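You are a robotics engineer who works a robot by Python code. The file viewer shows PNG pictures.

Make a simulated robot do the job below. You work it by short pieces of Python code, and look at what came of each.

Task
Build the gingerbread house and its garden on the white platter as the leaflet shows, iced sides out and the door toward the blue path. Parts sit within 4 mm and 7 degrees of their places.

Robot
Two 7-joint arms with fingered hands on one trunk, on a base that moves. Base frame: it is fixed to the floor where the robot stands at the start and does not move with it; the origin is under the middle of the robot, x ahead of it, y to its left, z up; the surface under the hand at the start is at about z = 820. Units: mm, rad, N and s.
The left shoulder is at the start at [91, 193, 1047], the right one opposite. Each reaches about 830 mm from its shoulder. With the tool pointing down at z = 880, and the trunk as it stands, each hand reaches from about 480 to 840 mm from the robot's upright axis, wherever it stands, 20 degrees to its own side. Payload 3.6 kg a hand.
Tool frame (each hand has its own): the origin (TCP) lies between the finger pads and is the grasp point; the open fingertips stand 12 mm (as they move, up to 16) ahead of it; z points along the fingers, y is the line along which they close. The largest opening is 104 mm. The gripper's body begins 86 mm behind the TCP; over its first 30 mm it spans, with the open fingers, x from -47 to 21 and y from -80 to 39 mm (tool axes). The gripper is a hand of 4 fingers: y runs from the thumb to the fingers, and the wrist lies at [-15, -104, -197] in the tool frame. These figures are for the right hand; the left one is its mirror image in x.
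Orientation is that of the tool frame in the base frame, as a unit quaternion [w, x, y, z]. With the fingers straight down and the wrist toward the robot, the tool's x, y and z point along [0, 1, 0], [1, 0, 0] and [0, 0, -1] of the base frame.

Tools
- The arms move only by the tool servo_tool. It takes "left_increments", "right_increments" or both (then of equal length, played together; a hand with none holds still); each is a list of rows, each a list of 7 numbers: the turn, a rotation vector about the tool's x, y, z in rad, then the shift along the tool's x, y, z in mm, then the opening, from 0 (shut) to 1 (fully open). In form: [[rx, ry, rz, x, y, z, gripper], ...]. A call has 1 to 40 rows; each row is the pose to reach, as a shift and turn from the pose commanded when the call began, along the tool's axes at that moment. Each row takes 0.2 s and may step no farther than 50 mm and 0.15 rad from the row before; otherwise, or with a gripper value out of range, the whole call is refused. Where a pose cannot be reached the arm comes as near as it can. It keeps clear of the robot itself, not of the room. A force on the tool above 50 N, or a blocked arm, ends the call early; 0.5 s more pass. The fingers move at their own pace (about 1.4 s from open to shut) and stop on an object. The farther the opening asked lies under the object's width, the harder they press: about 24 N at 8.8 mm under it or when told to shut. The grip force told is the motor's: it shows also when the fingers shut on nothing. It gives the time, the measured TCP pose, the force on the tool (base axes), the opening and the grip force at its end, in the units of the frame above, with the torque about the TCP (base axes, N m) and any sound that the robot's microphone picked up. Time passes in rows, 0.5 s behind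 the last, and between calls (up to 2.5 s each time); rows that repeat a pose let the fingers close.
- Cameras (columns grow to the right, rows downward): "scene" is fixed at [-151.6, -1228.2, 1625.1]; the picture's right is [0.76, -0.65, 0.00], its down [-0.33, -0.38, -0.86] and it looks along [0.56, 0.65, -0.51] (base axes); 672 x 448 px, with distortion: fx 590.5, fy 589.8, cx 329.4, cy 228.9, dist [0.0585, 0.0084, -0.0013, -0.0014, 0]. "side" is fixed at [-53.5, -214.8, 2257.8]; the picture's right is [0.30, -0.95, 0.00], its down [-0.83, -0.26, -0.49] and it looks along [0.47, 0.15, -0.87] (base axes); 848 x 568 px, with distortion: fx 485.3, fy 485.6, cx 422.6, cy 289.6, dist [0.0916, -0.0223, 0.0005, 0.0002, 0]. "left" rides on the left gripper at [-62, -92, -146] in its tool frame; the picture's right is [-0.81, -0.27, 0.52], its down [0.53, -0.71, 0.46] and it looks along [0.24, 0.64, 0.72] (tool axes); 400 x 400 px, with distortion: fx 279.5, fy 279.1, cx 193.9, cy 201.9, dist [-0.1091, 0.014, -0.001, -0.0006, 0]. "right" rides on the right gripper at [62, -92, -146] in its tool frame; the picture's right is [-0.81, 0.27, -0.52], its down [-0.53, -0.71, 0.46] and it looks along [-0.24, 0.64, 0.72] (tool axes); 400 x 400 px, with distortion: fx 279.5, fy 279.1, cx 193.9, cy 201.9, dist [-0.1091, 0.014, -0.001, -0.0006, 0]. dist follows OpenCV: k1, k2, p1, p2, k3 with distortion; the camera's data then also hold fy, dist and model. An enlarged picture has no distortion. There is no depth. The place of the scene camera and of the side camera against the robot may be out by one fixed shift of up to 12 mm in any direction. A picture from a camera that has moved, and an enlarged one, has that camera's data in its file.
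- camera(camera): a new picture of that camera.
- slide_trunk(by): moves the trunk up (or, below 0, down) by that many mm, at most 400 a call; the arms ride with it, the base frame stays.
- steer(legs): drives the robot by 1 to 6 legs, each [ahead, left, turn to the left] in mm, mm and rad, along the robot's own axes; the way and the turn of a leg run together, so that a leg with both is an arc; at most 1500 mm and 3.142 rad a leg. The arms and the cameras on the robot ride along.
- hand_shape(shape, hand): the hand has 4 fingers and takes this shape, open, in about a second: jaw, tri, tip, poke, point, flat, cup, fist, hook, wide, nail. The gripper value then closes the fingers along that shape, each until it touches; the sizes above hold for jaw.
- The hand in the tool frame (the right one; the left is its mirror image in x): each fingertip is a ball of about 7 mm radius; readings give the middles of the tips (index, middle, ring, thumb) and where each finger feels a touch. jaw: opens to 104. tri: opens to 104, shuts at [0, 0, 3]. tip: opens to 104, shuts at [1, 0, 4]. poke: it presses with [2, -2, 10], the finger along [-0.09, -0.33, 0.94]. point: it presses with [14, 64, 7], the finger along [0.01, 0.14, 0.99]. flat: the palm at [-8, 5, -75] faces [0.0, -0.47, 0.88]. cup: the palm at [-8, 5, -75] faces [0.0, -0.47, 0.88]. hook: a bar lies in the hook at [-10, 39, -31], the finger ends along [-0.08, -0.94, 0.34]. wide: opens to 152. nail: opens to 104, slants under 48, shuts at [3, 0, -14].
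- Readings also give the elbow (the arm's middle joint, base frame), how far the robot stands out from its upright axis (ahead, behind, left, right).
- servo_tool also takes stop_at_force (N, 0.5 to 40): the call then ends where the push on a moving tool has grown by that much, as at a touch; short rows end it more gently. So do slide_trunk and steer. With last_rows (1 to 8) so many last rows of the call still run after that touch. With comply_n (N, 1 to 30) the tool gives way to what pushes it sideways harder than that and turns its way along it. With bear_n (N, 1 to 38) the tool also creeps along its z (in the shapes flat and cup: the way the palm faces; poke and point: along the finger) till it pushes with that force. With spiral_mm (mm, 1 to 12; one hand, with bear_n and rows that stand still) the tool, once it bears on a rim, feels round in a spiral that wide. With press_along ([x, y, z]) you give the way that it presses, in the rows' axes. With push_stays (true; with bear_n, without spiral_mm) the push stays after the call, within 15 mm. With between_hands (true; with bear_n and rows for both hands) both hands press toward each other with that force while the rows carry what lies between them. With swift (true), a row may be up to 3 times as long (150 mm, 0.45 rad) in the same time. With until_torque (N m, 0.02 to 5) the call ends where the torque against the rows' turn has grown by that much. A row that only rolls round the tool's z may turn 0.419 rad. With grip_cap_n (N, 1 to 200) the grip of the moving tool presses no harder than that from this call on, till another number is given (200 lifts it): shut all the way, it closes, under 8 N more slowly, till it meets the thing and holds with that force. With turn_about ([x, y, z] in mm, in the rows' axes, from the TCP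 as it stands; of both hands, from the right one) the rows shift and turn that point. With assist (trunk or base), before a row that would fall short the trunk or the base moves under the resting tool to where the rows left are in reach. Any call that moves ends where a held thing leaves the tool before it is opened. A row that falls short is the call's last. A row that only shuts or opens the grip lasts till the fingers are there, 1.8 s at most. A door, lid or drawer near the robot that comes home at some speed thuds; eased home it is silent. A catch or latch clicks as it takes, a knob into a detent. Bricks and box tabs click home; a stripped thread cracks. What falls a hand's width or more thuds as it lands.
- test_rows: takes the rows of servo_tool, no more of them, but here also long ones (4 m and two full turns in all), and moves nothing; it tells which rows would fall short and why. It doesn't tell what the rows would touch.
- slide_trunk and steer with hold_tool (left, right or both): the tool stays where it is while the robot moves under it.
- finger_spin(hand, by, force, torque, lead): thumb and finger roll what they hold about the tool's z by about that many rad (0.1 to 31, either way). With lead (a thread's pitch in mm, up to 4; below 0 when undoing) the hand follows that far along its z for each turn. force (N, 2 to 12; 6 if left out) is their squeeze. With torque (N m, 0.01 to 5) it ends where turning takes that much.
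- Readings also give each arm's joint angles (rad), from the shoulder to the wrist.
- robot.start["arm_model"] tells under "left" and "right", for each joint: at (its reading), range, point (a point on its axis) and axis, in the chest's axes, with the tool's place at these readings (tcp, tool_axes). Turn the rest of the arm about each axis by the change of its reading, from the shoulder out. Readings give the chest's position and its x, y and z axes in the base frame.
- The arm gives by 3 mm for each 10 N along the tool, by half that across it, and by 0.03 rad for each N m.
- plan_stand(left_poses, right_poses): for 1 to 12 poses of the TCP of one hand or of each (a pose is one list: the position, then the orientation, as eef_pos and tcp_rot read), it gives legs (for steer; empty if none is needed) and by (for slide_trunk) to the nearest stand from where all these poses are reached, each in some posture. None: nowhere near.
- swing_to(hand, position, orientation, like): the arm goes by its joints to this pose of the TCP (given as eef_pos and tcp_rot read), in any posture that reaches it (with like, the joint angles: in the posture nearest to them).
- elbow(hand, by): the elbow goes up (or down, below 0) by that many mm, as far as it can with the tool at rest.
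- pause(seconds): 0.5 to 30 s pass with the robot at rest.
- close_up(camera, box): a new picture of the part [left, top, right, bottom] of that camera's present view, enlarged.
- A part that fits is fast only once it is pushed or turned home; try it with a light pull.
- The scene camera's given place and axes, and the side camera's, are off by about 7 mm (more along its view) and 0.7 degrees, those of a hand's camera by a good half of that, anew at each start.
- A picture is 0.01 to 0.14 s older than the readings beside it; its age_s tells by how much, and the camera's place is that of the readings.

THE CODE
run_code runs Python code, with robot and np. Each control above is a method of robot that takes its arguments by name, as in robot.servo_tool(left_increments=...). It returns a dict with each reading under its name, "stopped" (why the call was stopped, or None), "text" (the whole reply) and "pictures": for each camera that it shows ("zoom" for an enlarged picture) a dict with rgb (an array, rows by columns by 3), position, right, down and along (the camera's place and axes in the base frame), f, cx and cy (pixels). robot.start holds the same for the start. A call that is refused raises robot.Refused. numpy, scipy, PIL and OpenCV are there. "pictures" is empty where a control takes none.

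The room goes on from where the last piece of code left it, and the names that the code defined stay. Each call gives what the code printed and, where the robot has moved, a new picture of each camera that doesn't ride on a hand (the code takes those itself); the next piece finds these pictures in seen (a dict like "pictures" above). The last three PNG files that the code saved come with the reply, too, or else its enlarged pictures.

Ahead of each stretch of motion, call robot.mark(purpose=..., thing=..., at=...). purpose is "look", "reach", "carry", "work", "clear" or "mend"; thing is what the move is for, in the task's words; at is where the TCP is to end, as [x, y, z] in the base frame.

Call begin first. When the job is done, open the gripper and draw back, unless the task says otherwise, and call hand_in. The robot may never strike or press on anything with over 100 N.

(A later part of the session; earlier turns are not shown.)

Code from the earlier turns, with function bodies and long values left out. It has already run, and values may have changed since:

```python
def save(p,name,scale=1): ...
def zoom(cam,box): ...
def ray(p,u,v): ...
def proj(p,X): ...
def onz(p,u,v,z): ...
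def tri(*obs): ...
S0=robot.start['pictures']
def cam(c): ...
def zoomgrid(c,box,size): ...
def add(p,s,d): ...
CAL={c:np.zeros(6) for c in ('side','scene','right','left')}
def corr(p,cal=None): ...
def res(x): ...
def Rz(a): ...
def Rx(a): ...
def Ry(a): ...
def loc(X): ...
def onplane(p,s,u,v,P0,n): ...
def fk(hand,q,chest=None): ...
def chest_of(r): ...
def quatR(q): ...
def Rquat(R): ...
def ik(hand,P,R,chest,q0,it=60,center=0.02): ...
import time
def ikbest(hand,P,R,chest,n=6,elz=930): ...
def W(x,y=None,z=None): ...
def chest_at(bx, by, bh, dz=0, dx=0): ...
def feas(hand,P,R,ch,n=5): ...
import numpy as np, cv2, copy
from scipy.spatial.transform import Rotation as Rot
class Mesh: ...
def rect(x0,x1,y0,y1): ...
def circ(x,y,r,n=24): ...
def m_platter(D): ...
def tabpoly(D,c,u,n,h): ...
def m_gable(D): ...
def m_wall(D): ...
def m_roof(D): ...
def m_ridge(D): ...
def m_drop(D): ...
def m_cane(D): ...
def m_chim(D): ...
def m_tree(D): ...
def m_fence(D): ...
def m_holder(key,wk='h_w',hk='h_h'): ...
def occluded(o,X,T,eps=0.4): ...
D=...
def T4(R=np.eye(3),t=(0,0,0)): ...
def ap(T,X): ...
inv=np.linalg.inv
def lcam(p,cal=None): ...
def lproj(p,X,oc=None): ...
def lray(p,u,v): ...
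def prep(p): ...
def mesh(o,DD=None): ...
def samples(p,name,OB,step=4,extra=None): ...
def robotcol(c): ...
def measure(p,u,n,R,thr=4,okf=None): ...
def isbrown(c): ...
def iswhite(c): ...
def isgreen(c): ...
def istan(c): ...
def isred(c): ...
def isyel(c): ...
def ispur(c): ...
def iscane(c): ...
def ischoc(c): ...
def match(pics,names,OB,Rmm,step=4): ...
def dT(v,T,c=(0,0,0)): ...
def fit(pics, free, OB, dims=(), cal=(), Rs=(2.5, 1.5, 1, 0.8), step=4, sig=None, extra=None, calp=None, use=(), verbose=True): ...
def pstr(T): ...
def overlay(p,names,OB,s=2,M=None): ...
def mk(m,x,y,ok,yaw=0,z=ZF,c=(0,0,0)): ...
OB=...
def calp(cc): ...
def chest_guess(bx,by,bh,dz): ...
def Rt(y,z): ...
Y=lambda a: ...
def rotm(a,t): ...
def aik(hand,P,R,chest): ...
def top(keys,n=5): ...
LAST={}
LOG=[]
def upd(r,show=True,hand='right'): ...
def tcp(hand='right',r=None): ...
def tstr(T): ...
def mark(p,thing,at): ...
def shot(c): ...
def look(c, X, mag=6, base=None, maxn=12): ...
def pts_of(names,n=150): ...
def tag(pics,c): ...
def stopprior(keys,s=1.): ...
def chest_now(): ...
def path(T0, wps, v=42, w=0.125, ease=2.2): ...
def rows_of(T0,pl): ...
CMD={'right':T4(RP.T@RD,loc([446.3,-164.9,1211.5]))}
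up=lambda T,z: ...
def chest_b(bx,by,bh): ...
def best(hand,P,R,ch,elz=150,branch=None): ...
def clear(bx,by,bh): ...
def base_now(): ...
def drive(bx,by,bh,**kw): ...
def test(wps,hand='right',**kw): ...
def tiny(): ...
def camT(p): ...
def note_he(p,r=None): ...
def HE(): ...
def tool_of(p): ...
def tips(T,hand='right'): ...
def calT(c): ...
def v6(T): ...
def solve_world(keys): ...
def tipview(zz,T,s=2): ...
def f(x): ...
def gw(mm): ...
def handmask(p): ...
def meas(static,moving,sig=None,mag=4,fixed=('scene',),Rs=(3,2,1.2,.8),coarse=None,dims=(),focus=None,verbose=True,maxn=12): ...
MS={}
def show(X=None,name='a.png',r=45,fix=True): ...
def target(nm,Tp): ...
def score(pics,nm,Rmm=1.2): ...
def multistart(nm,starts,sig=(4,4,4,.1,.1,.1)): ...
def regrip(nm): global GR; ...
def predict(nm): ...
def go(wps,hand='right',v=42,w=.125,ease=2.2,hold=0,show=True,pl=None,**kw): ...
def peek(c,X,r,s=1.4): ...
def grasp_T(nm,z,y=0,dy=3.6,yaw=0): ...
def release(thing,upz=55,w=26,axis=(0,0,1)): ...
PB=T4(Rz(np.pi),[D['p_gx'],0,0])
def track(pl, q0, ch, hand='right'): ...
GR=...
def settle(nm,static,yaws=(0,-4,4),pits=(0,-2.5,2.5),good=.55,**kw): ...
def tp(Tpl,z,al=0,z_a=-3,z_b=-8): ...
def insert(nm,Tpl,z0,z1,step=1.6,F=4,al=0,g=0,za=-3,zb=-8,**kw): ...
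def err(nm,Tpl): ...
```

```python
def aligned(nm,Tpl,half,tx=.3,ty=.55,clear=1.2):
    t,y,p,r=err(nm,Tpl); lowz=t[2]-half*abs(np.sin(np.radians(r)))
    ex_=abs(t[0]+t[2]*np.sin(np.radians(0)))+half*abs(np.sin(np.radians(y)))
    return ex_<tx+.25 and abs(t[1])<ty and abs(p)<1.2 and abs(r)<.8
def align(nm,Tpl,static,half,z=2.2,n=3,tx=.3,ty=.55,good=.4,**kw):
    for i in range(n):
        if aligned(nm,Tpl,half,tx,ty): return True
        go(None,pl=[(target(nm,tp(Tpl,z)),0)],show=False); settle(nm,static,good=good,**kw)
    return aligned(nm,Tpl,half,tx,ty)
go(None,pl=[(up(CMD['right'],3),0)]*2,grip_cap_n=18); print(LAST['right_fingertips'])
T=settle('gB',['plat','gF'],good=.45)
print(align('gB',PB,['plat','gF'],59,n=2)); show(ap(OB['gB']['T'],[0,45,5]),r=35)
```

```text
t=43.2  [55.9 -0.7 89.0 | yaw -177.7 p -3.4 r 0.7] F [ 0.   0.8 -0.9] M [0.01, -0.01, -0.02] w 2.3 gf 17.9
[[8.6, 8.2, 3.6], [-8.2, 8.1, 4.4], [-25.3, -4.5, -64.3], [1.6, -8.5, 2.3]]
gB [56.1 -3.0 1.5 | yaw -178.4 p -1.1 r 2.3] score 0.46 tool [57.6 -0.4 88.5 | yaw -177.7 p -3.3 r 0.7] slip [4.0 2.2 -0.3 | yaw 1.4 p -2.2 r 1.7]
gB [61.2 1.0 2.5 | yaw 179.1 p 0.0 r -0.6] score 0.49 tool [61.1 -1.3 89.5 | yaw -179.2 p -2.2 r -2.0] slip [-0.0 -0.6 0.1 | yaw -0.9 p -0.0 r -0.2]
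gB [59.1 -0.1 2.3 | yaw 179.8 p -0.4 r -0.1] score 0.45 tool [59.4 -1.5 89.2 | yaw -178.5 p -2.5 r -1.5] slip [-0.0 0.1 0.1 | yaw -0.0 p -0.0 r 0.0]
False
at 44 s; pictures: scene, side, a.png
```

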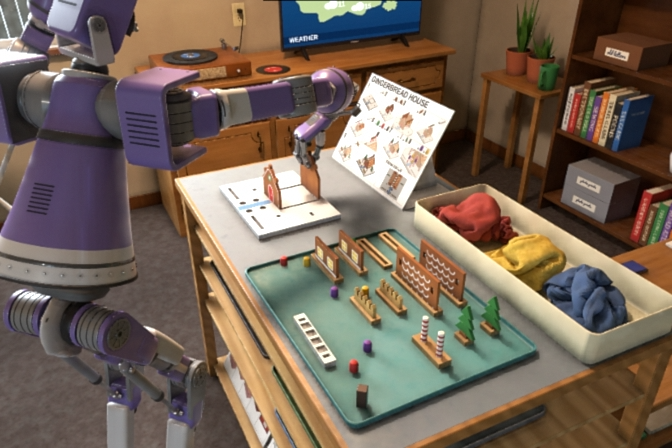

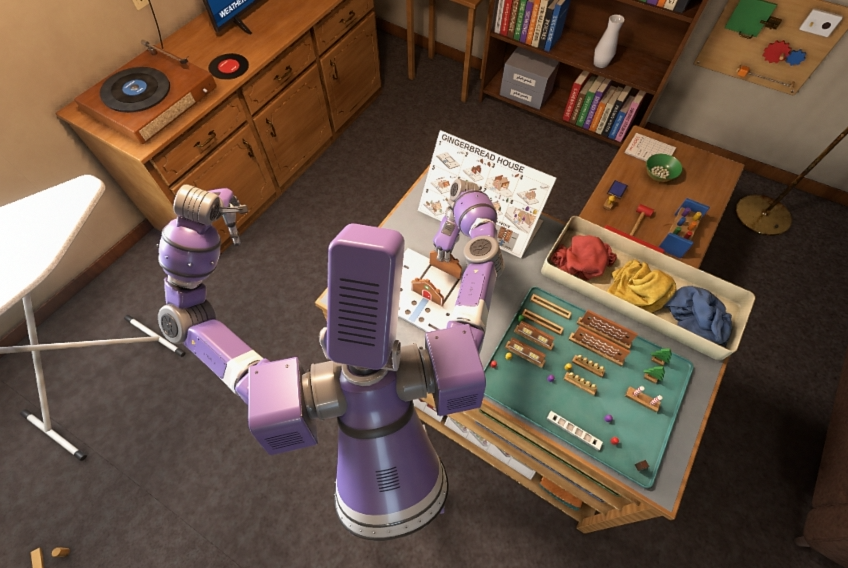

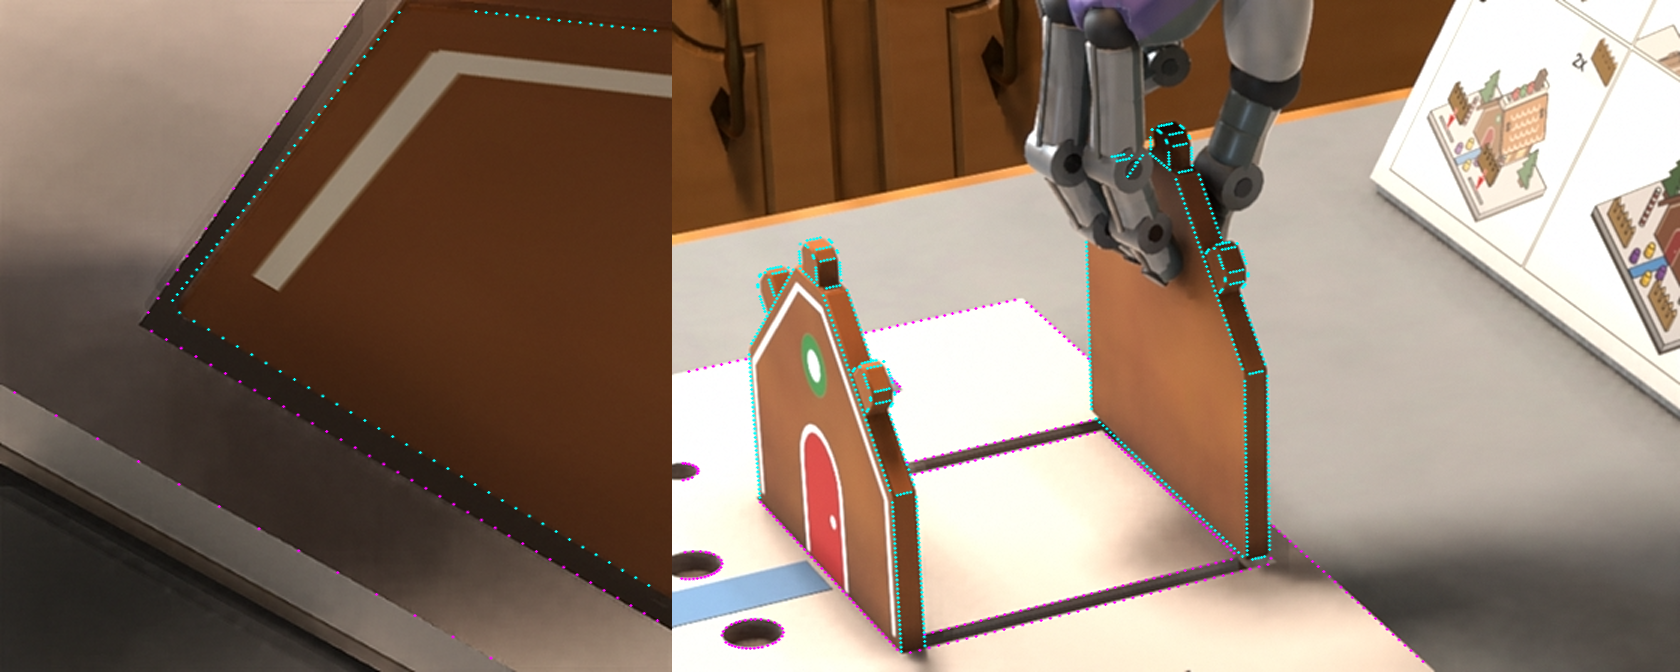

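```python
def damp(nm,Tpl,k=.4,lim=.6):
    t,y,p,r=err(nm,Tpl); return Tpl@T4(np.eye(3),[np.clip(k*t[0],-lim,lim),np.clip(k*t[1],-lim,lim),0])
r=insert('gB',damp('gB',PB),OB['gB']['T'][2,3],-14,step=1.3,F=5)
T=settle('gB',['plat','gF'],good=.35); tiny()
```

```text
t=47.7  [59.1 -1.8 74.1 | yaw -178.1 p -2.1 r -1.1] F [-0.6  0.6  3.8] M [-0.0, 0.02, -0.03] w 2.6 gf 17.3
  part (pred) [60.1 0.2 -11.7 | yaw -179.7 p 0.2 r 0.2]
gB [58.9 -1.3 -11.5 | yaw -179.9 p -0.9 r 0.9] score 0.44 tool [59.9 -1.2 74.6 | yaw -178.0 p -2.1 r -1.2] slip [1.2 1.0 0.9 | yaw -0.3 p -0.9 r 0.7]
at 48 s; pictures: scene, side, n.png
```

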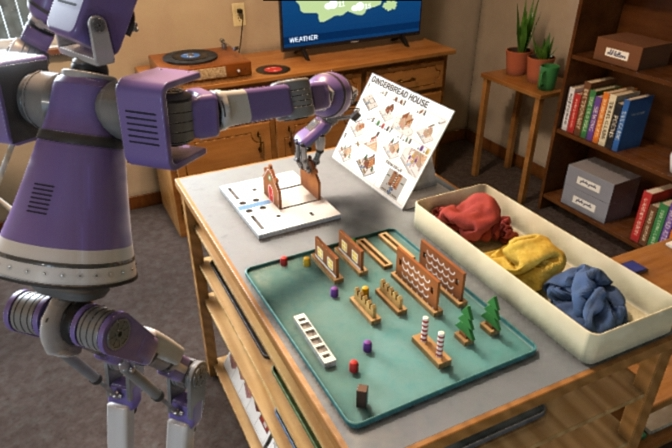

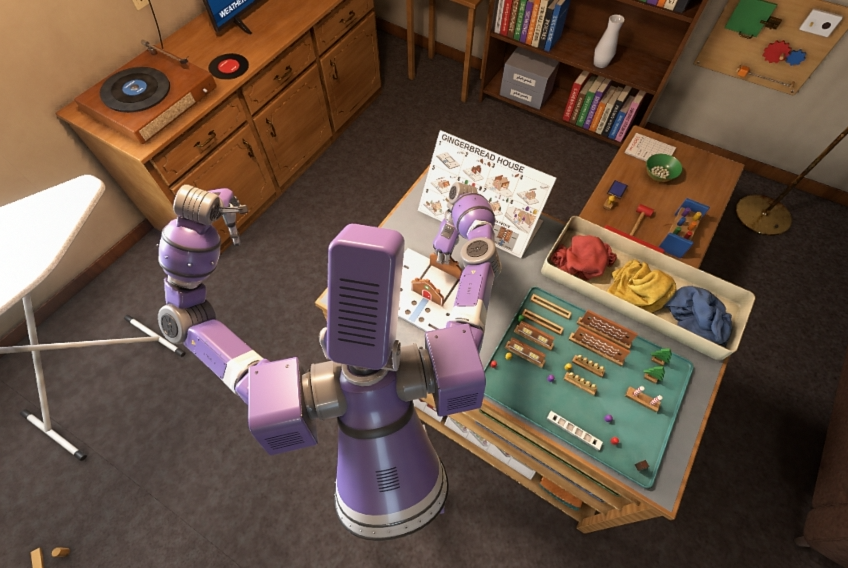

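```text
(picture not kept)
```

```python
T=MS['T']; release('back gable')
Tg=grasp_T('w2',48,y=-3,dy=2,yaw=180); mark('reach','right side wall',Tg[:3,3])
wps=[(up(T,30),gw(26)),(T4(T[:3,:3],T[:3,3]+[0,-15,70]),gw(26)),(T4(Tg[:3,:3],[15,-250,130]),gw(26)),(T4(Tg[:3,:3],Tg[:3,3]+[2,12,65]),gw(26)),(up(Tg,36),gw(26))]
t=test(wps+[(Tg,.2),(up(Tg,40),0),(T4(Y(-135),[0,-200,125]),0),(T4(Y(-90),[0,-56,115]),0),(T4(Y(-90),[0,-56,36]),0)]); print(t)
if t.startswith('every'):
    go(wps); print(LAST['right_joint angles'])
    T=meas(['w2','hw2','w1','hw1','y1','hgF','gr'],[])
    F=look('scene',pts_of(['gB']),base=S0['scene'],maxn=1)+look('side',pts_of(['gB']),base=S0['side'],maxn=1); fit(F,{'gB':[2,2,2,.03,.03,.03]},OB,Rs=(2,1.2,.8))
    show(fix=False)
```

```text
t=49.7  [59.1 -1.9 74.1 | yaw -178.1 p -2.1 r -1.1] F [ 0.2  0.  -0.1] M [0.01, -0.01, 0.02] w 24.4 gf 0.2
every row is in reach
t=52.5  [-11.0 -367.0 66.6 | yaw 179.8 p 0.2 r -0.1] F [0.1 0.3 1.3] M [-0.01, -0.01, 0.02] w 24.3 gf 0.1
[2.047, 1.712, -1.948, 1.546, -1.216, 1.785, 0.574]
tool [-10.0 -365.5 66.7 | yaw 179.7 p 0.0 r -0.1] camoff [ 0.3  1.3 -0.7] [-0.01, 0.08, 0.06]
gB [59.8 0.3 -11.6 | yaw -179.8 p -0.0 r 0.2] sd [0.17, 0.16, 0.48, 0.19, 0.24, 0.09] {'scene': '111/266 0.05', 'side': '237/238 0.17'}
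at 53 s; pictures: scene, side, a.png
```

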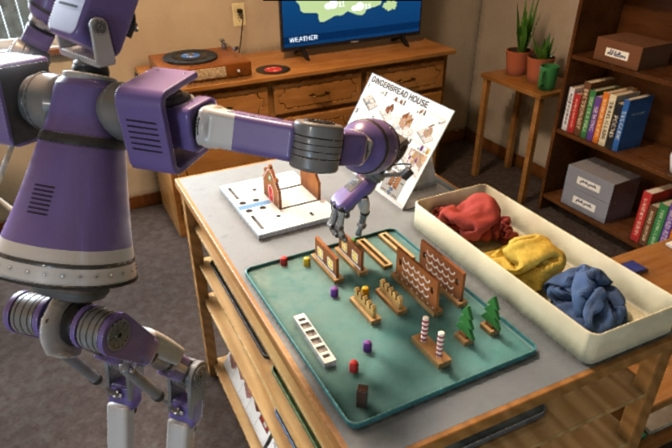

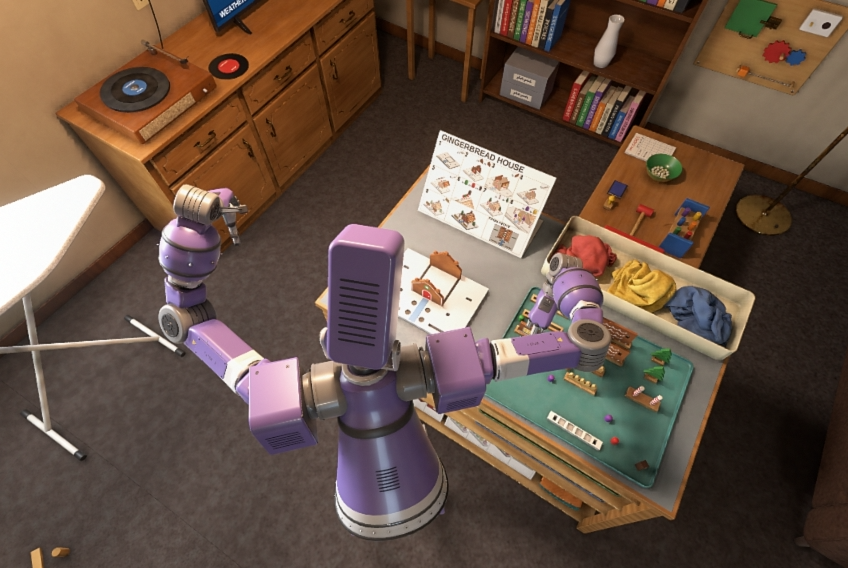

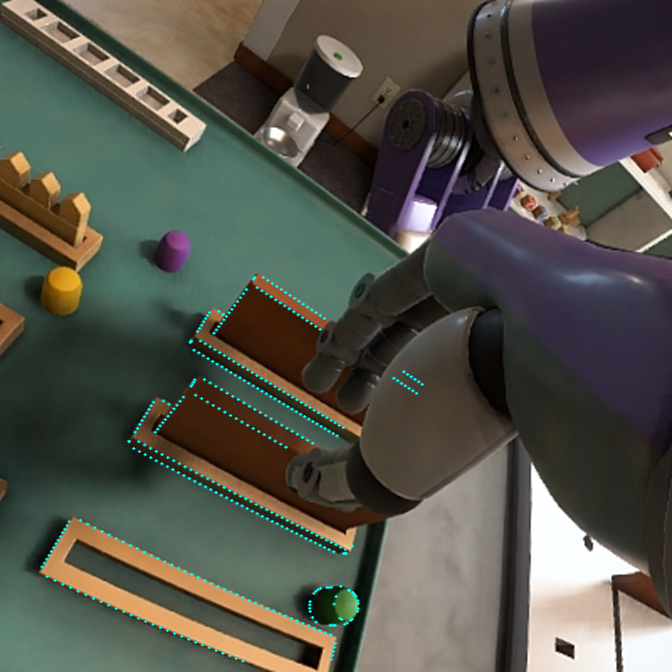

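```python
def pick(nm,Tg,w0,cap,static,pre=20,v=25,axis=None,good=.4,**kw):
    a=np.array([0,0,1.]) if axis is None else np.array(axis)
    go([(T4(np.eye(3),a*pre)@Tg,gw(w0)),(Tg,gw(w0))],v=v,show=False)
    go([(Tg,0)],grip_cap_n=cap); print('  tips',LAST['right_fingertips'],LAST.get('right_touch'))
    global GR
    GR=inv(Tg)@OB[nm]['T']; return settle(nm,static,yaws=(0,),good=good,**kw)
T=pick('w2',Tg,24,18,['hw2','w1','hw1','y2','hgF','gr','p1'])
PWR=T4(Rz(np.pi/2),[0,-D['p_gy'],0]); PWL=T4(Rz(-np.pi/2),[0,D['p_gy'],0])
mark('carry','right side wall',target('w2',up(PWR,-12))[:3,3]); Th=target('w2',up(PWR,67))
go([(up(T,24),0),(T4(Rz(.15)@T[:3,:3],T[:3,3]+[0,25,62]),0),(T4(Y(-125),[0,-210,125]),0),(T4(Th[:3,:3],Th[:3,3]+[0,-25,16]),0),(Th,0)])
T=settle('w2',['plat','gF','gB'],good=.4); show()
```

```text
t=55.0  [-8.9 -364.7 35.3 | yaw 179.8 p 0.2 r -0.1] F [-0.2 -0.4  1.2] M [0.01, 0.01, 0.01] w 3.2 gf 17.5
  tips [[8.6, 9.1, 4.4], [-9.3, 9.5, 4.3], [-24.7, -6.7, -57.6], [-0.1, -8.4, 2.3]] [[8.8, 4.7, 3.9], [-9.5, 4.5, 3.8], None, [-0.1, -3.8, 2.9]]
w2 [-7.0 -362.8 -14.4 | yaw -0.6 p -1.8 r -0.2] score 0.59 tool [-8.0 -363.9 35.3 | yaw 179.8 p 0.1 r 0.1] slip [-1.1 -1.8 -1.7 | yaw -0.4 p -1.8 r -0.1]
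t=58.5  [-0.1 -57.5 114.5 | yaw -89.5 p -1.8 r -0.3] F [-1.   0.2  0.2] M [0.0, -0.01, 0.02] w 2.1 gf 18.0
w2 [0.1 -56.1 64.5 | yaw 91.4 p -0.3 r -1.2] score 0.69 tool [-0.1 -56.2 114.5 | yaw -89.5 p -1.9 r -0.4] slip [0.8 -1.7 -0.2 | yaw 1.3 p -0.4 r -1.5]
at 59 s; pictures: scene, side, a.png
```

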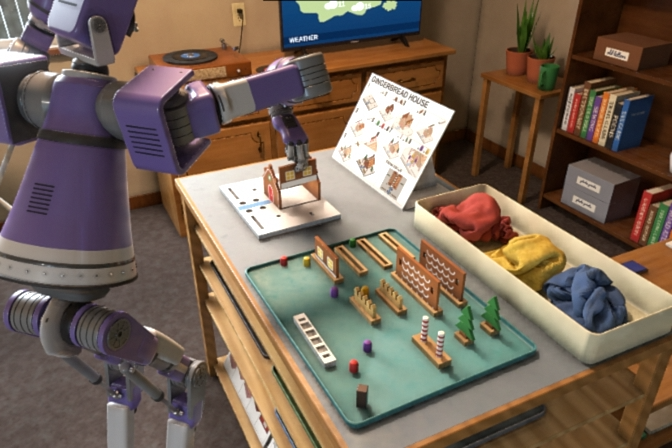

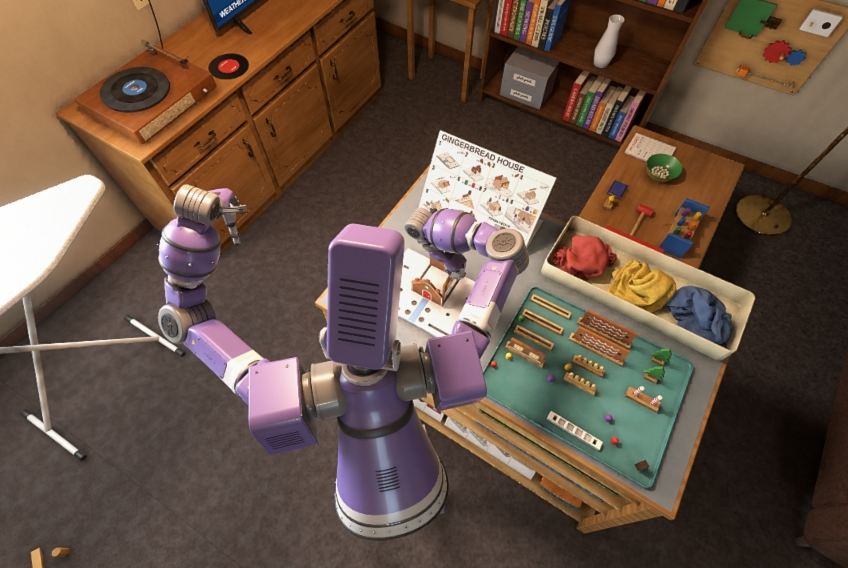

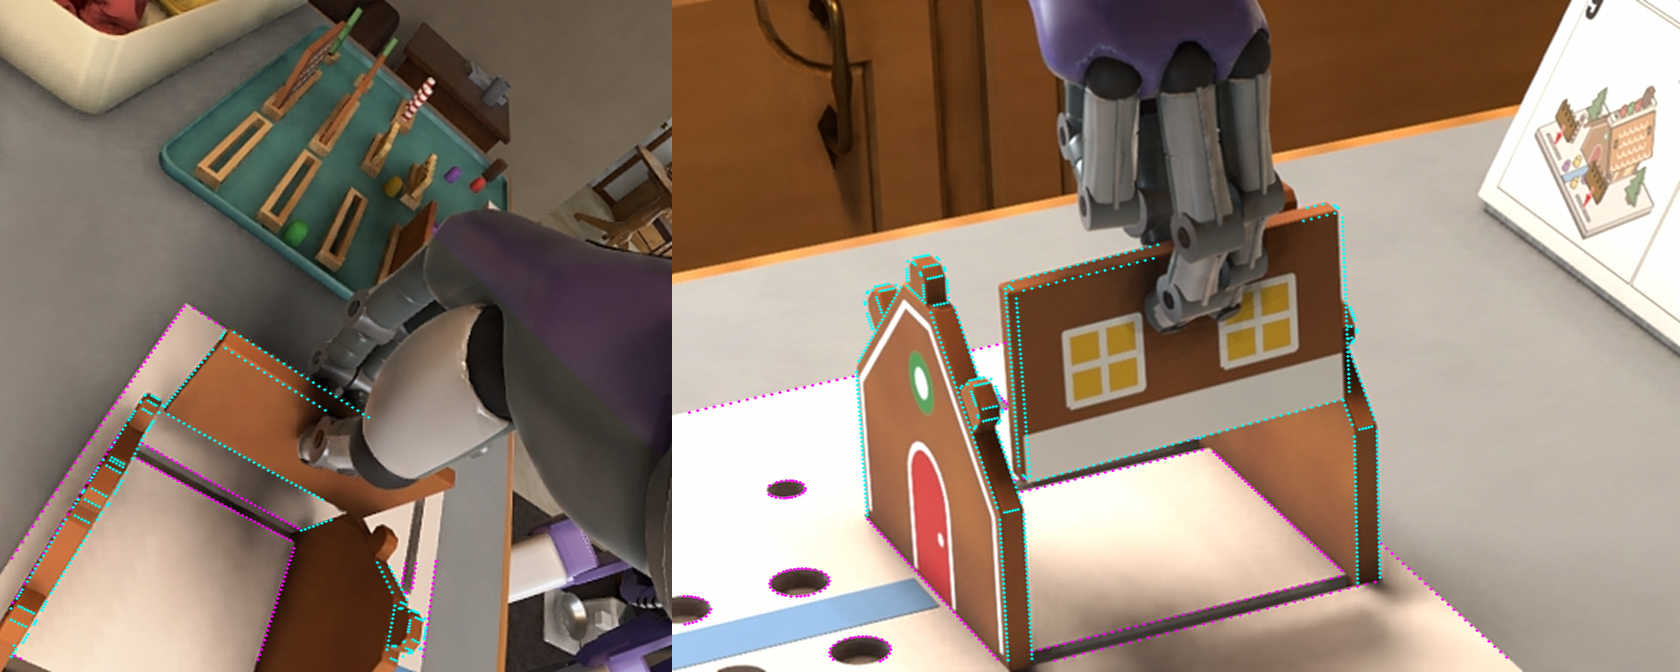

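```python
for n in('w1','w2'): OB[n]['ok']=lambda c:isbrown(c)|iswhite(c)
F2=look('side',pts_of(['w2']),base=S0['side'],maxn=1)
for p in F2: p['caps']=MS['b']['caps']
M=fit(MS['H']+MS['F']+F2,{'w2':[3,3,3,.05,.05,.05]},OB,dims=['w_w','w_h'],Rs=(2.5,2,1.5,1,.8)); print(D['w_w'],D['w_h'])
fit(MS['H']+MS['F']+F2,{'gF':[2,2,2,.03,.03,.03],'gB':[2,2,2,.03,.03,.03]},OB,Rs=(1.5,1,.8))
save(np.hstack([overlay(MS['F'][0],['w2','gF','gB'],OB,2)[150:750,380:1000],overlay(F2[0],['w2','gF','gB'],OB,2)[270:870,500:1200]]),'a.png')
```

```text
w2 [0.4 -56.2 64.4 | yaw 91.5 p -0.0 r -1.2] sd [0.08, 0.06, 0.1, 0.1, 0.1, 0.09] {'right26': '338/353 0.06', 'scene': '134/186 0.06', 'side': '77/104 0.42'}
54.33507292979086 63.53612375174859
gF [-60.3 -1.0 -11.3 | yaw -0.3 p 0.1 r -0.3] sd [0.11, 0.07, 0.07, 0.08, 0.11, 0.12] {'right26': '386/457 0.15', 'scene': '237/265 0.17', 'side': '234/238 0.22'}
gB [59.3 0.1 -11.2 | yaw -179.8 p -0.3 r 0.2] sd [0.06, 0.08, 0.14, 0.07, 0.07, 0.04] {'right26': '887/972 0.17', 'scene': '87/88 0.17', 'side': '15/20 0.23'}
at 59 s; pictures: a.png
```

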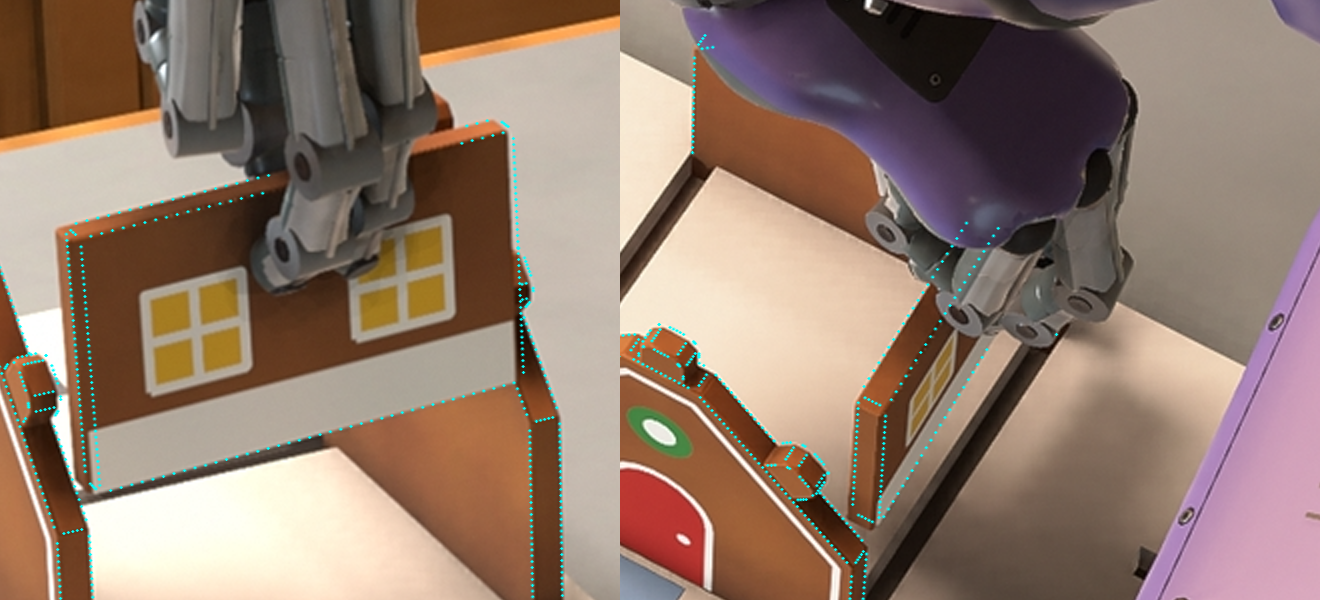

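```python
Tsave=OB['w2']['T'].copy(); Dsave=dict(D)
OB['w2']['T']=T4(np.eye(3),[-1.3,.3,0])@Tsave
fit(MS['F']+F2,{'w2':[3,3,3,.05,.05,.05]},OB,dims=['w_w','w_h'],Rs=(1.5,1,.8),step=3); print(D['w_w'],D['w_h'])
print((CAL[MS['key']]-CAL['right'])[3:],np.degrees((CAL[MS['key']]-CAL['right'])[:3]))
def handview(X,names,r=30,s=1.4):
    u=np.clip(lproj(MS['b'],X)[0],r,400-r); z=zoom('right',[int(u[0]-r),int(u[1]-r),int(u[0]+r),int(u[1]+r)]); z['cam']=MS['key']; z['caps']=MS['b']['caps']; return overlay(z,names,OB,s)
save(np.hstack([handview(ap(OB['w2']['T'],[0,-45,30]),MS['names'],40),handview(ap(OB['w2']['T'],[0,50,10]),MS['names'],40),overlay(MS['F'][0],['w2','gF','gB'],OB,2)[190:750,380:1000]]),'a.png')
```

```text
w2 [-1.8 -56.4 64.4 | yaw 91.4 p -0.4 r -1.3] sd [0.14, 0.22, 0.19, 0.25, 0.21, 0.32] {'scene': '214/215 0.06', 'side': '109/120 0.07'}
54.87539314108175 63.67362230361101
[-0.6  0.1 -0.6] [ 0.1  0.2 -0.1]
at 59 s; pictures: a.png
```

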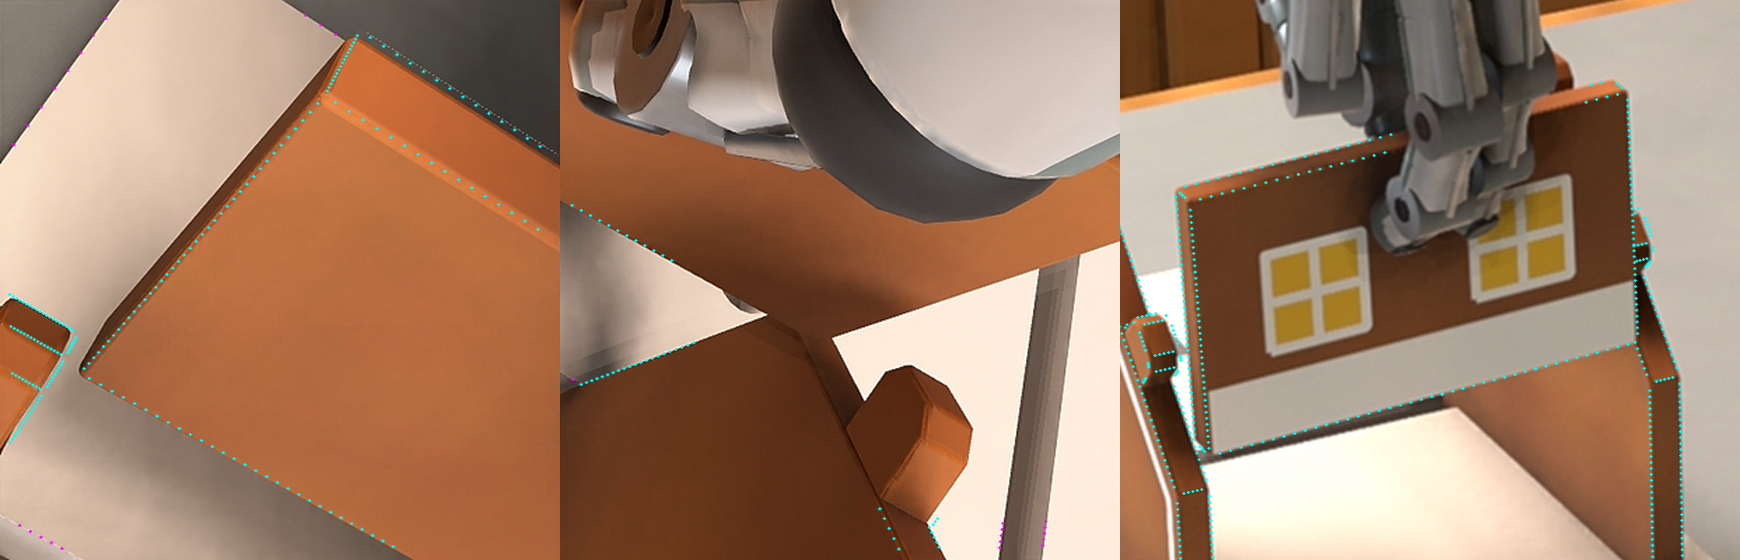

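```python
D['w_w']=54.9; D['w_h']=63.7
def scores(nm):
    out={}
    for k,ps in (('h',MS['H']),('sc',[p for p in MS['F'] if p['cam']=='scene']),('si',[p for p in MS['F'] if p['cam']=='side'])):
        if ps: out[k]=round(float(score(ps,nm)),2)
    return out
def settle(nm,static,starts=None,good=.6,sig=(4,4,4,.1,.1,.1),quiet=False,pred=True,wide=False,**kw):
    if pred: predict(nm)
    T=meas(static,[nm],fixed=('scene','side'),Rs=(2,),verbose=False,sig=[.01]*3+[1e-4]*3,**kw)
    P0=T@GR if pred else OB[nm]['T']; c=OB[nm].get('c',(0,0,0)); sg={nm:list(sig)}; res_=[]
    def run(T0,coarse=True):
        OB[nm]['T']=T0
        if coarse: fit([MS['b']]+MS['F'],sg,OB,Rs=(4,2.5),verbose=False,step=5)
        fit(MS['H']+MS['F'],sg,OB,Rs=(2,1.2),verbose=False,step=8); s=scores(nm); res_.append((s.get('h',0)*1.3+sum(v for k,v in s.items() if k!='h'),OB[nm]['T'],s))
    run(P0); run(P0,False)
    bestf=lambda: max(res_,key=lambda a:a[0])
    if wide or bestf()[2].get('h',0)<good or max([v for k,v in bestf()[2].items() if k!='h'] or [1])<good:
        for a,b in((4,0),(-4,0),(0,3),(0,-3),(8,0),(-8,0)): run(T@T4(Rz(np.radians(a))@Rx(np.radians(b)))@inv(T)@P0)
    B=bestf()[1]
    for d in([0,1.8,0],[0,-1.8,0],[1.5,0,0],[-1.5,0,0]): run(B@T4(np.eye(3),d),False)
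    OB[nm]['T']=bestf()[1]; fit(MS['H']+MS['F'],sg,OB,Rs=(1,.8),verbose=False,step=5)
    print(nm,pstr(OB[nm]['T']),scores(nm),'' if quiet else 'tool '+tstr(T)+' slip '+pstr(inv(P0)@OB[nm]['T'])); regrip(nm); return T
OB['gB']['T'][0,3]=59.7
fit(MS['H']+MS['F']+F2,{'w2':[3,3,3,.05,.05,.05]},OB,Rs=(1,.8)); regrip('w2')
PW=T4(np.eye(3),[-.4,0,0])@PWR
pl=[(target('w2',tp(PW,z)),0) for z in (64.5,63.5,62,60,57,53,48,42,36,30,24,18,13,9,6,4,3)]
go(None,pl=pl,stop_at_force=4); t0=time.time()
if LAST['stopped']: CMD['right']=tool_of(shot('right'))
T=settle('w2',['plat','gF','gB']); print(time.time()-t0); tiny()
```

```text
w2 [-1.7 -56.2 64.4 | yaw 91.3 p -0.8 r -1.1] sd [0.05, 0.06, 0.08, 0.07, 0.09, 0.08] {'right26': '331/344 0.04', 'scene': '186/186 0.21', 'side': '96/108 0.19'}
t=62.3  [2.9 -56.2 55.2 | yaw -90.7 p -2.4 r -1.1] F [-0.1  0.1 -0.2] M [-0.02, -0.03, 0.03] w 3.4 gf 18.3
w2 [-0.7 -54.7 5.7 | yaw 88.2 p 0.1 r 1.0] {'h': 0.64, 'sc': 0.65, 'si': 0.52} tool [3.5 -54.5 54.9 | yaw -90.5 p -2.8 r -1.3] slip [0.5 1.9 0.9 | yaw -2.0 p -0.0 r 1.2]
15.343927145004272
at 62 s; pictures: scene, side, n.png
```

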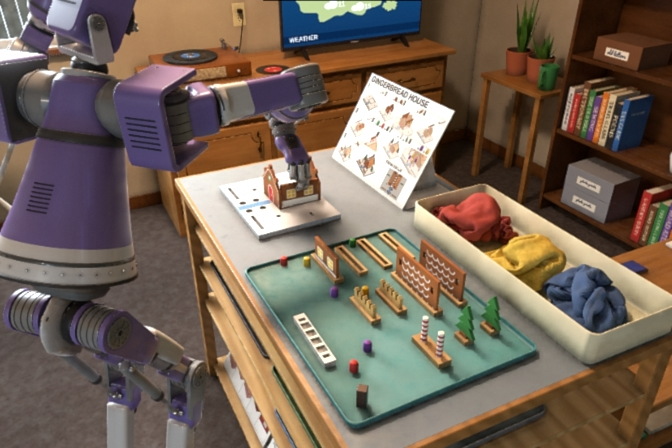

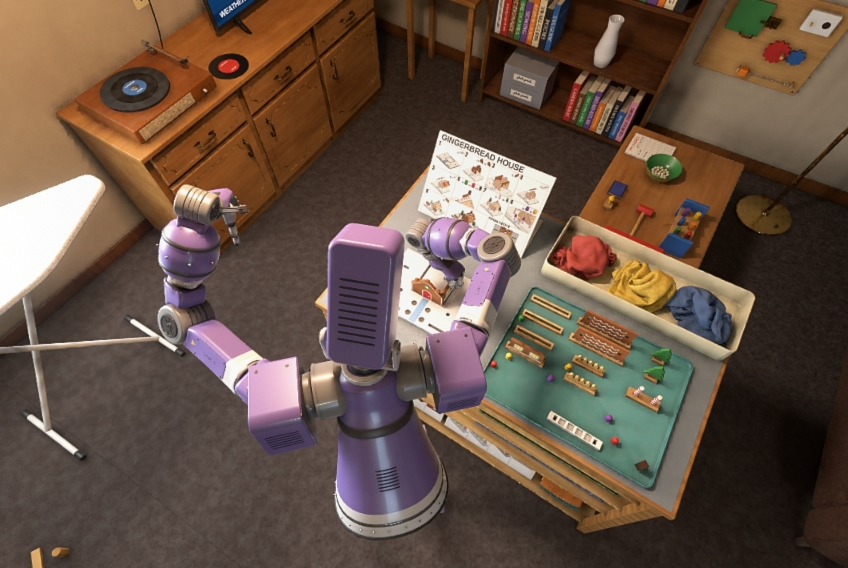

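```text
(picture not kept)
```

```python
def seat(nm,Tpl,static,half,depth=-11.3,zh=1.8,tx=.35,ty=.7,F=5,tries=2,n=2,**kw):
    for k in range(tries):
        for i in range(n+1):
            t,y,p,r=err(nm,Tpl); e=abs(t[0])+half*abs(np.sin(np.radians(y)))
            if i==n or (e<1.3 and abs(t[1])<1.5 and abs(r)<.9 and t[2]>.6 and t[2]<4.5): break
            a=np.radians([.15*r,.15*p,.15*y]); Tt=damp(nm,Tpl,.25,.4)
            z0=max(t[2],zh+.7); go(None,pl=[(target(nm,tp(Tt,z)),0) for z in((z0+zh)/2+.3,zh)],show=False); settle(nm,static,quiet=True,**kw)
        insert(nm,damp(nm,Tpl,.3,.4),max(OB[nm]['T'][2,3]-Tpl[2,3],1.2),depth-2.5,step=1.4,F=F); settle(nm,static,quiet=True,**kw)
        if err(nm,Tpl)[0][2]<depth+1.5: return True
        if err(nm,Tpl)[0][2]<-1.5: return False
        if k<tries-1:
            mark('mend',THING[0],target(nm,tp(Tpl,depth))[:3,3]); go(None,pl=[(up(CMD['right'],2.2),0)],show=False); settle(nm,static,quiet=True,**kw)
    return False
THING=['right side wall']
print(seat('w2',PW,['plat','gF','gB'],55,good=.5)); tiny()
```

```text
w2 [1.1 -57.8 0.8 | yaw 87.7 p 3.5 r -0.2] {'h': 0.81, 'sc': 0.51, 'si': 0.58} 
w2 [0.8 -57.7 2.6 | yaw 93.6 p 1.2 r -0.7] {'h': 0.84, 'sc': 0.65, 'si': 0.56} 
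t=66.0 STOP:stopped in row 7 (right hand): the force on the tool changed by as much as was asked; the commanded pose now l [1.5 -57.9 49.5 | yaw -90.1 p 2.1 r -0.9] F [-0.5  0.3  0.8] M [0.03, -0.03, -0.01] w 2.7 gf 17.8
  part (pred) [0.4 -56.5 -1.4 | yaw 89.9 p 0.1 r 0.2]
w2 [-0.5 -55.9 -0.2 | yaw 90.6 p -0.8 r -0.2] {'h': 0.7, 'sc': 0.58, 'si': 0.41} 
w2 [-0.6 -57.1 0.9 | yaw 89.6 p -0.6 r -0.3] {'h': 0.8, 'sc': 0.54, 'si': 0.57} 
w2 [-1.1 -54.9 3.1 | yaw 90.1 p -0.2 r 0.3] {'h': 0.82, 'sc': 0.66, 'si': 0.61} 
t=69.3 STOP:stopped in row 8 (right hand): the force on the tool changed by as much as was asked; the commanded pose now l [1.4 -57.0 50.1 | yaw -89.6 p 1.4 r -0.9] F [0.2 0.  1. ] M [0.02, -0.01, 0.02] w 2.5 gf 18.0
  part (pred) [-0.6 -55.9 -0.5 | yaw 90.1 p -0.1 r -0.2]
w2 [0.4 -56.3 -0.0 | yaw 88.2 p 0.8 r -0.3] {'h': 0.85, 'sc': 0.55, 'si': 0.53} 
False
at 69 s; pictures: scene, side, n.png
```

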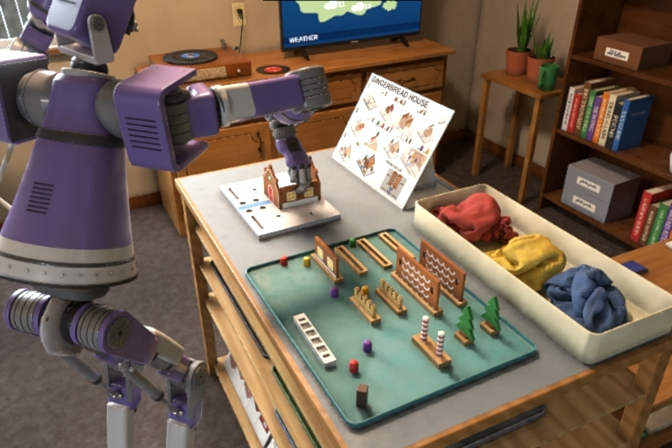

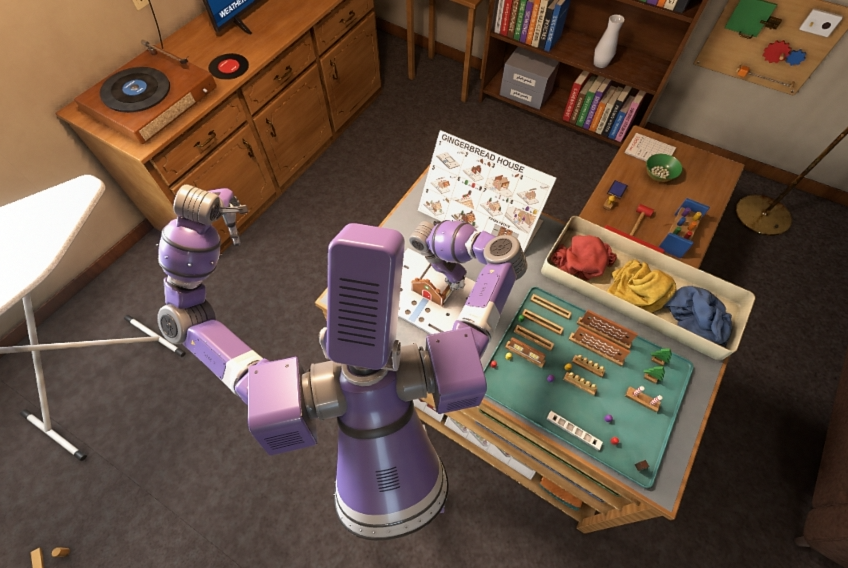

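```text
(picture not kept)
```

```python
for l in LOG[-9:]: print(l['clock'],tstr(tcp('right',l)),l['right_fingertips'][0],l['right_fingertips'][1],l['right_fingertips'][3],np.round(l['right_joint angles'],2).tolist())
save(np.hstack([handview(ap(OB['w2']['T'],[0,-35,15]),MS['names'],40),overlay(MS['F'][0],MS['names'],OB,2)[190:750,380:1000],overlay(MS['F'][1],MS['names'],OB,2)[300:860,600:1150]]),'a.png')
```

```text
55.0 [-8.9 -364.7 35.3 | yaw 179.8 p 0.2 r -0.1] [8.6, 9.1, 4.4] [-9.3, 9.5, 4.3] [-0.1, -8.4, 2.3] [1.99, 1.66, -2.01, 1.49, -1.19, 1.68, 0.53]
58.5 [-0.1 -57.5 114.5 | yaw -89.5 p -1.8 r -0.3] [9.5, 7.9, 4.0] [-8.1, 7.9, 4.1] [0.3, -9.0, 2.5] [2.18, 0.76, -2.04, 1.64, -1.45, 1.9, 0.0]
62.3 [2.9 -56.2 55.2 | yaw -90.7 p -2.4 r -1.1] [9.5, 7.9, 4.0] [-9.8, 7.6, 3.8] [-0.9, -9.0, 3.5] [2.05, 0.7, -2.08, 1.52, -1.49, 1.8, -0.02]
63.2 [1.8 -55.9 49.0 | yaw -89.3 p -2.3 r -0.1] [9.2, 8.6, 2.8] [-11.0, 6.7, 2.3] [-1.0, -10.9, 2.9] [2.04, 0.7, -2.09, 1.55, -1.52, 1.78, -0.01]
64.1 [0.6 -58.2 53.4 | yaw -86.5 p 1.0 r -0.2] [9.5, 7.1, 2.9] [-5.9, 6.7, 2.5] [0.1, -10.0, 2.8] [2.06, 0.76, -2.08, 1.62, -1.55, 1.74, -0.03]
66.0 [1.5 -57.9 49.5 | yaw -90.1 p 2.1 r -0.9] [8.7, 8.3, 3.6] [-7.8, 8.0, 3.1] [-0.4, -10.1, 2.8] [2.05, 0.77, -2.06, 1.6, -1.52, 1.73, -0.01]
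66.5 [0.1 -59.3 51.3 | yaw -90.1 p 2.1 r -0.9] [8.7, 8.3, 3.6] [-7.8, 8.0, 3.1] [0.1, -9.5, 3.4] [2.05, 0.77, -2.06, 1.6, -1.52, 1.74, -0.01]
67.2 [1.4 -56.7 53.2 | yaw -89.7 p 1.6 r -1.3] [8.7, 8.3, 3.6] [-7.8, 8.0, 3.1] [0.1, -9.5, 3.4] [2.05, 0.76, -2.06, 1.59, -1.52, 1.74, -0.02]
69.3 [1.4 -57.0 50.1 | yaw -89.6 p 1.4 r -0.9] [8.7, 8.3, 3.6] [-8.6, 7.1, 3.0] [0.1, -9.5, 3.4] [2.05, 0.76, -2.06, 1.59, -1.53, 1.74, -0.01]
at 69 s; pictures: a.png
```

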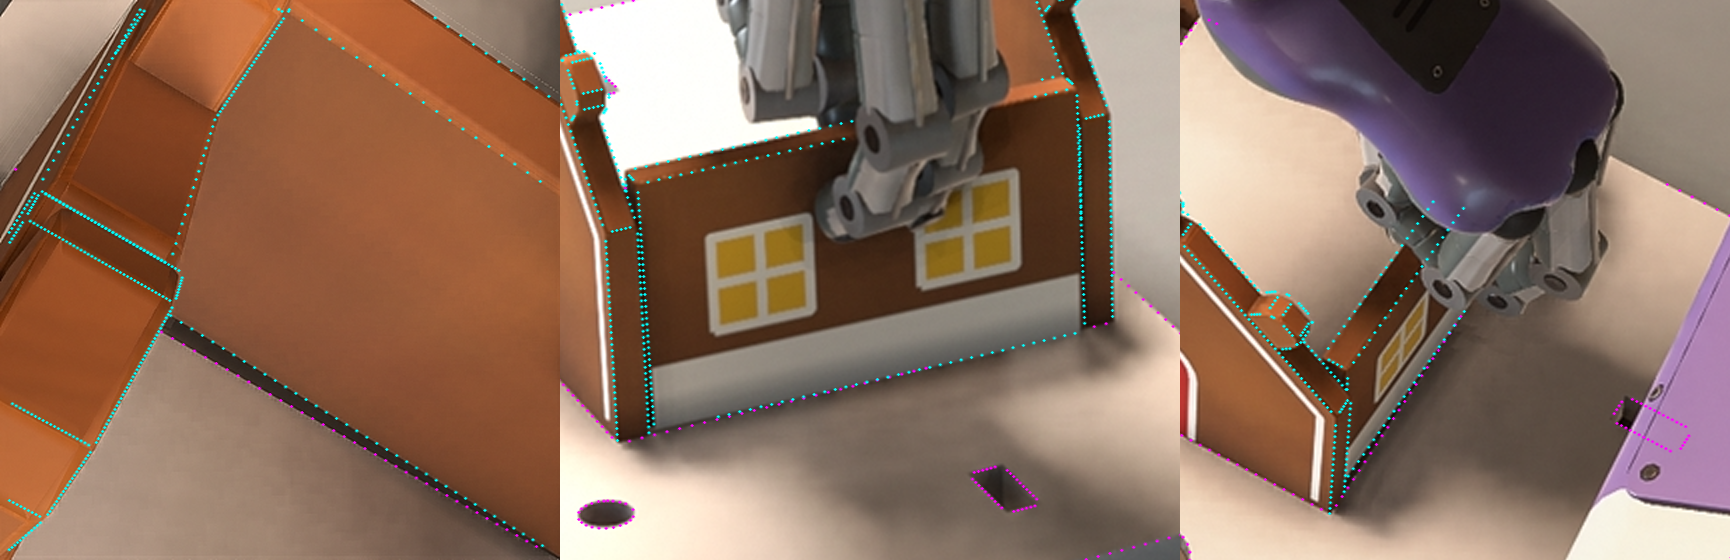

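```python
def blend(A,B,k):
    return T4(Rot.from_rotvec(k*Rot.from_matrix(B[:3,:3]@A[:3,:3].T).as_rotvec()).as_matrix()@A[:3,:3],A[:3,3]*(1-k)+B[:3,3]*k)
def lean(Tpl,u,z,b,y=0): return Tpl@T4(Ry(np.radians(b)),[u,y,z])
def sync():
    CMD['right']=MS['T']@inv(tool_of(dict(MS['b'],cam='right')))@tool_of(shot('right'))
def touch(nm,Tpl,z0,s=1,b=6,u0=-1.8,F=2.5,pre=()):
    pl=[(target(nm,lean(Tpl,s*u0,z,s*bb)),0) for z,bb in list(pre)+[(z,b) for z in np.arange(z0,-4.6,-1.2)]]
    r=go(None,pl=pl,stop_at_force=F); sync(); return r
def slide(nm,Tpl,s=1,b=6,depth=-11.3,F=7,over=1.8):
    t=err(nm,Tpl)[0]; u0=s*t[0]; z0=t[2]; us=np.linspace(u0,over,4)[1:]; pl=[(u,z0-.7*(i+1),b) for i,u in enumerate(us)]; z=z0-2.1
    pl+=[(over,z-.8,b),(over*.65,z-2,b*.9),(over*.3,z-3.3,b*.7),(0,z-4.8,b*.45),(0,z-6.3,b*.2)]; z-=6.3
    pl+=[(0,zz,0) for zz in np.arange(z-1.6,depth-3.5,-1.6)]
    r=go(None,pl=[(target(nm,lean(Tpl,s*u,z,s*bb)),0) for u,z,bb in pl],stop_at_force=F)
    if r['stopped']: sync()
    return r
mark('mend','right side wall',target('w2',tp(PW,-11.3))[:3,3])
go(None,pl=[(up(CMD['right'],2.5),0),(target('w2',lean(PW,-1,3.5,3)),0),(target('w2',lean(PW,-1.8,3,6)),0)],show=False)
touch('w2',PW,2); T=settle('w2',['plat','gF','gB'],good=.5); tiny()
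```

```text
t=71.7 STOP:stopped in row 5 (right hand): the force on the tool changed by as much as was asked; the commanded pose now l [0.3 -54.5 49.7 | yaw -88.0 p -3.7 r -1.2] F [ 0.6 -0.9  1. ] M [-0.03, -0.01, 0.03] w 2.3 gf 18.2
w2 [-0.2 -58.3 -0.2 | yaw 90.7 p 5.5 r -0.1] {'h': 0.75, 'sc': 0.58, 'si': 0.59} tool [1.5 -54.7 49.1 | yaw -88.1 p -3.4 r -1.1] slip [0.1 -0.1 0.1 | yaw 1.0 p 0.0 r -0.0]
at 72 s; pictures: scene, side, n.png
```

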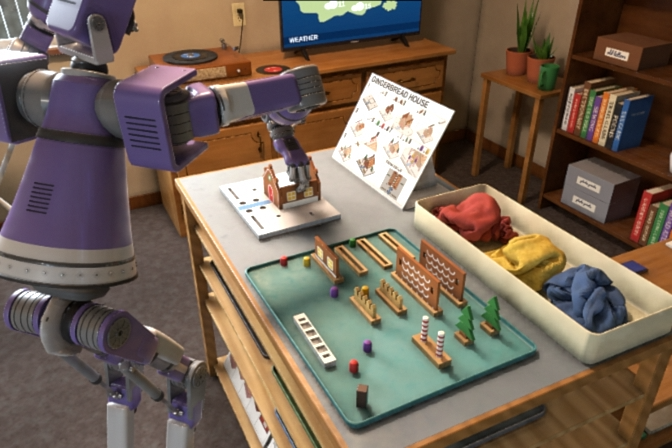

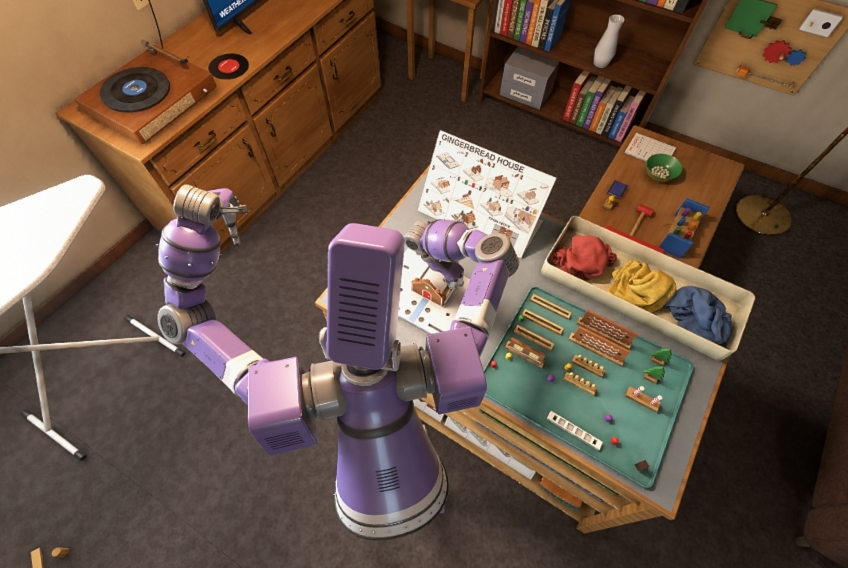

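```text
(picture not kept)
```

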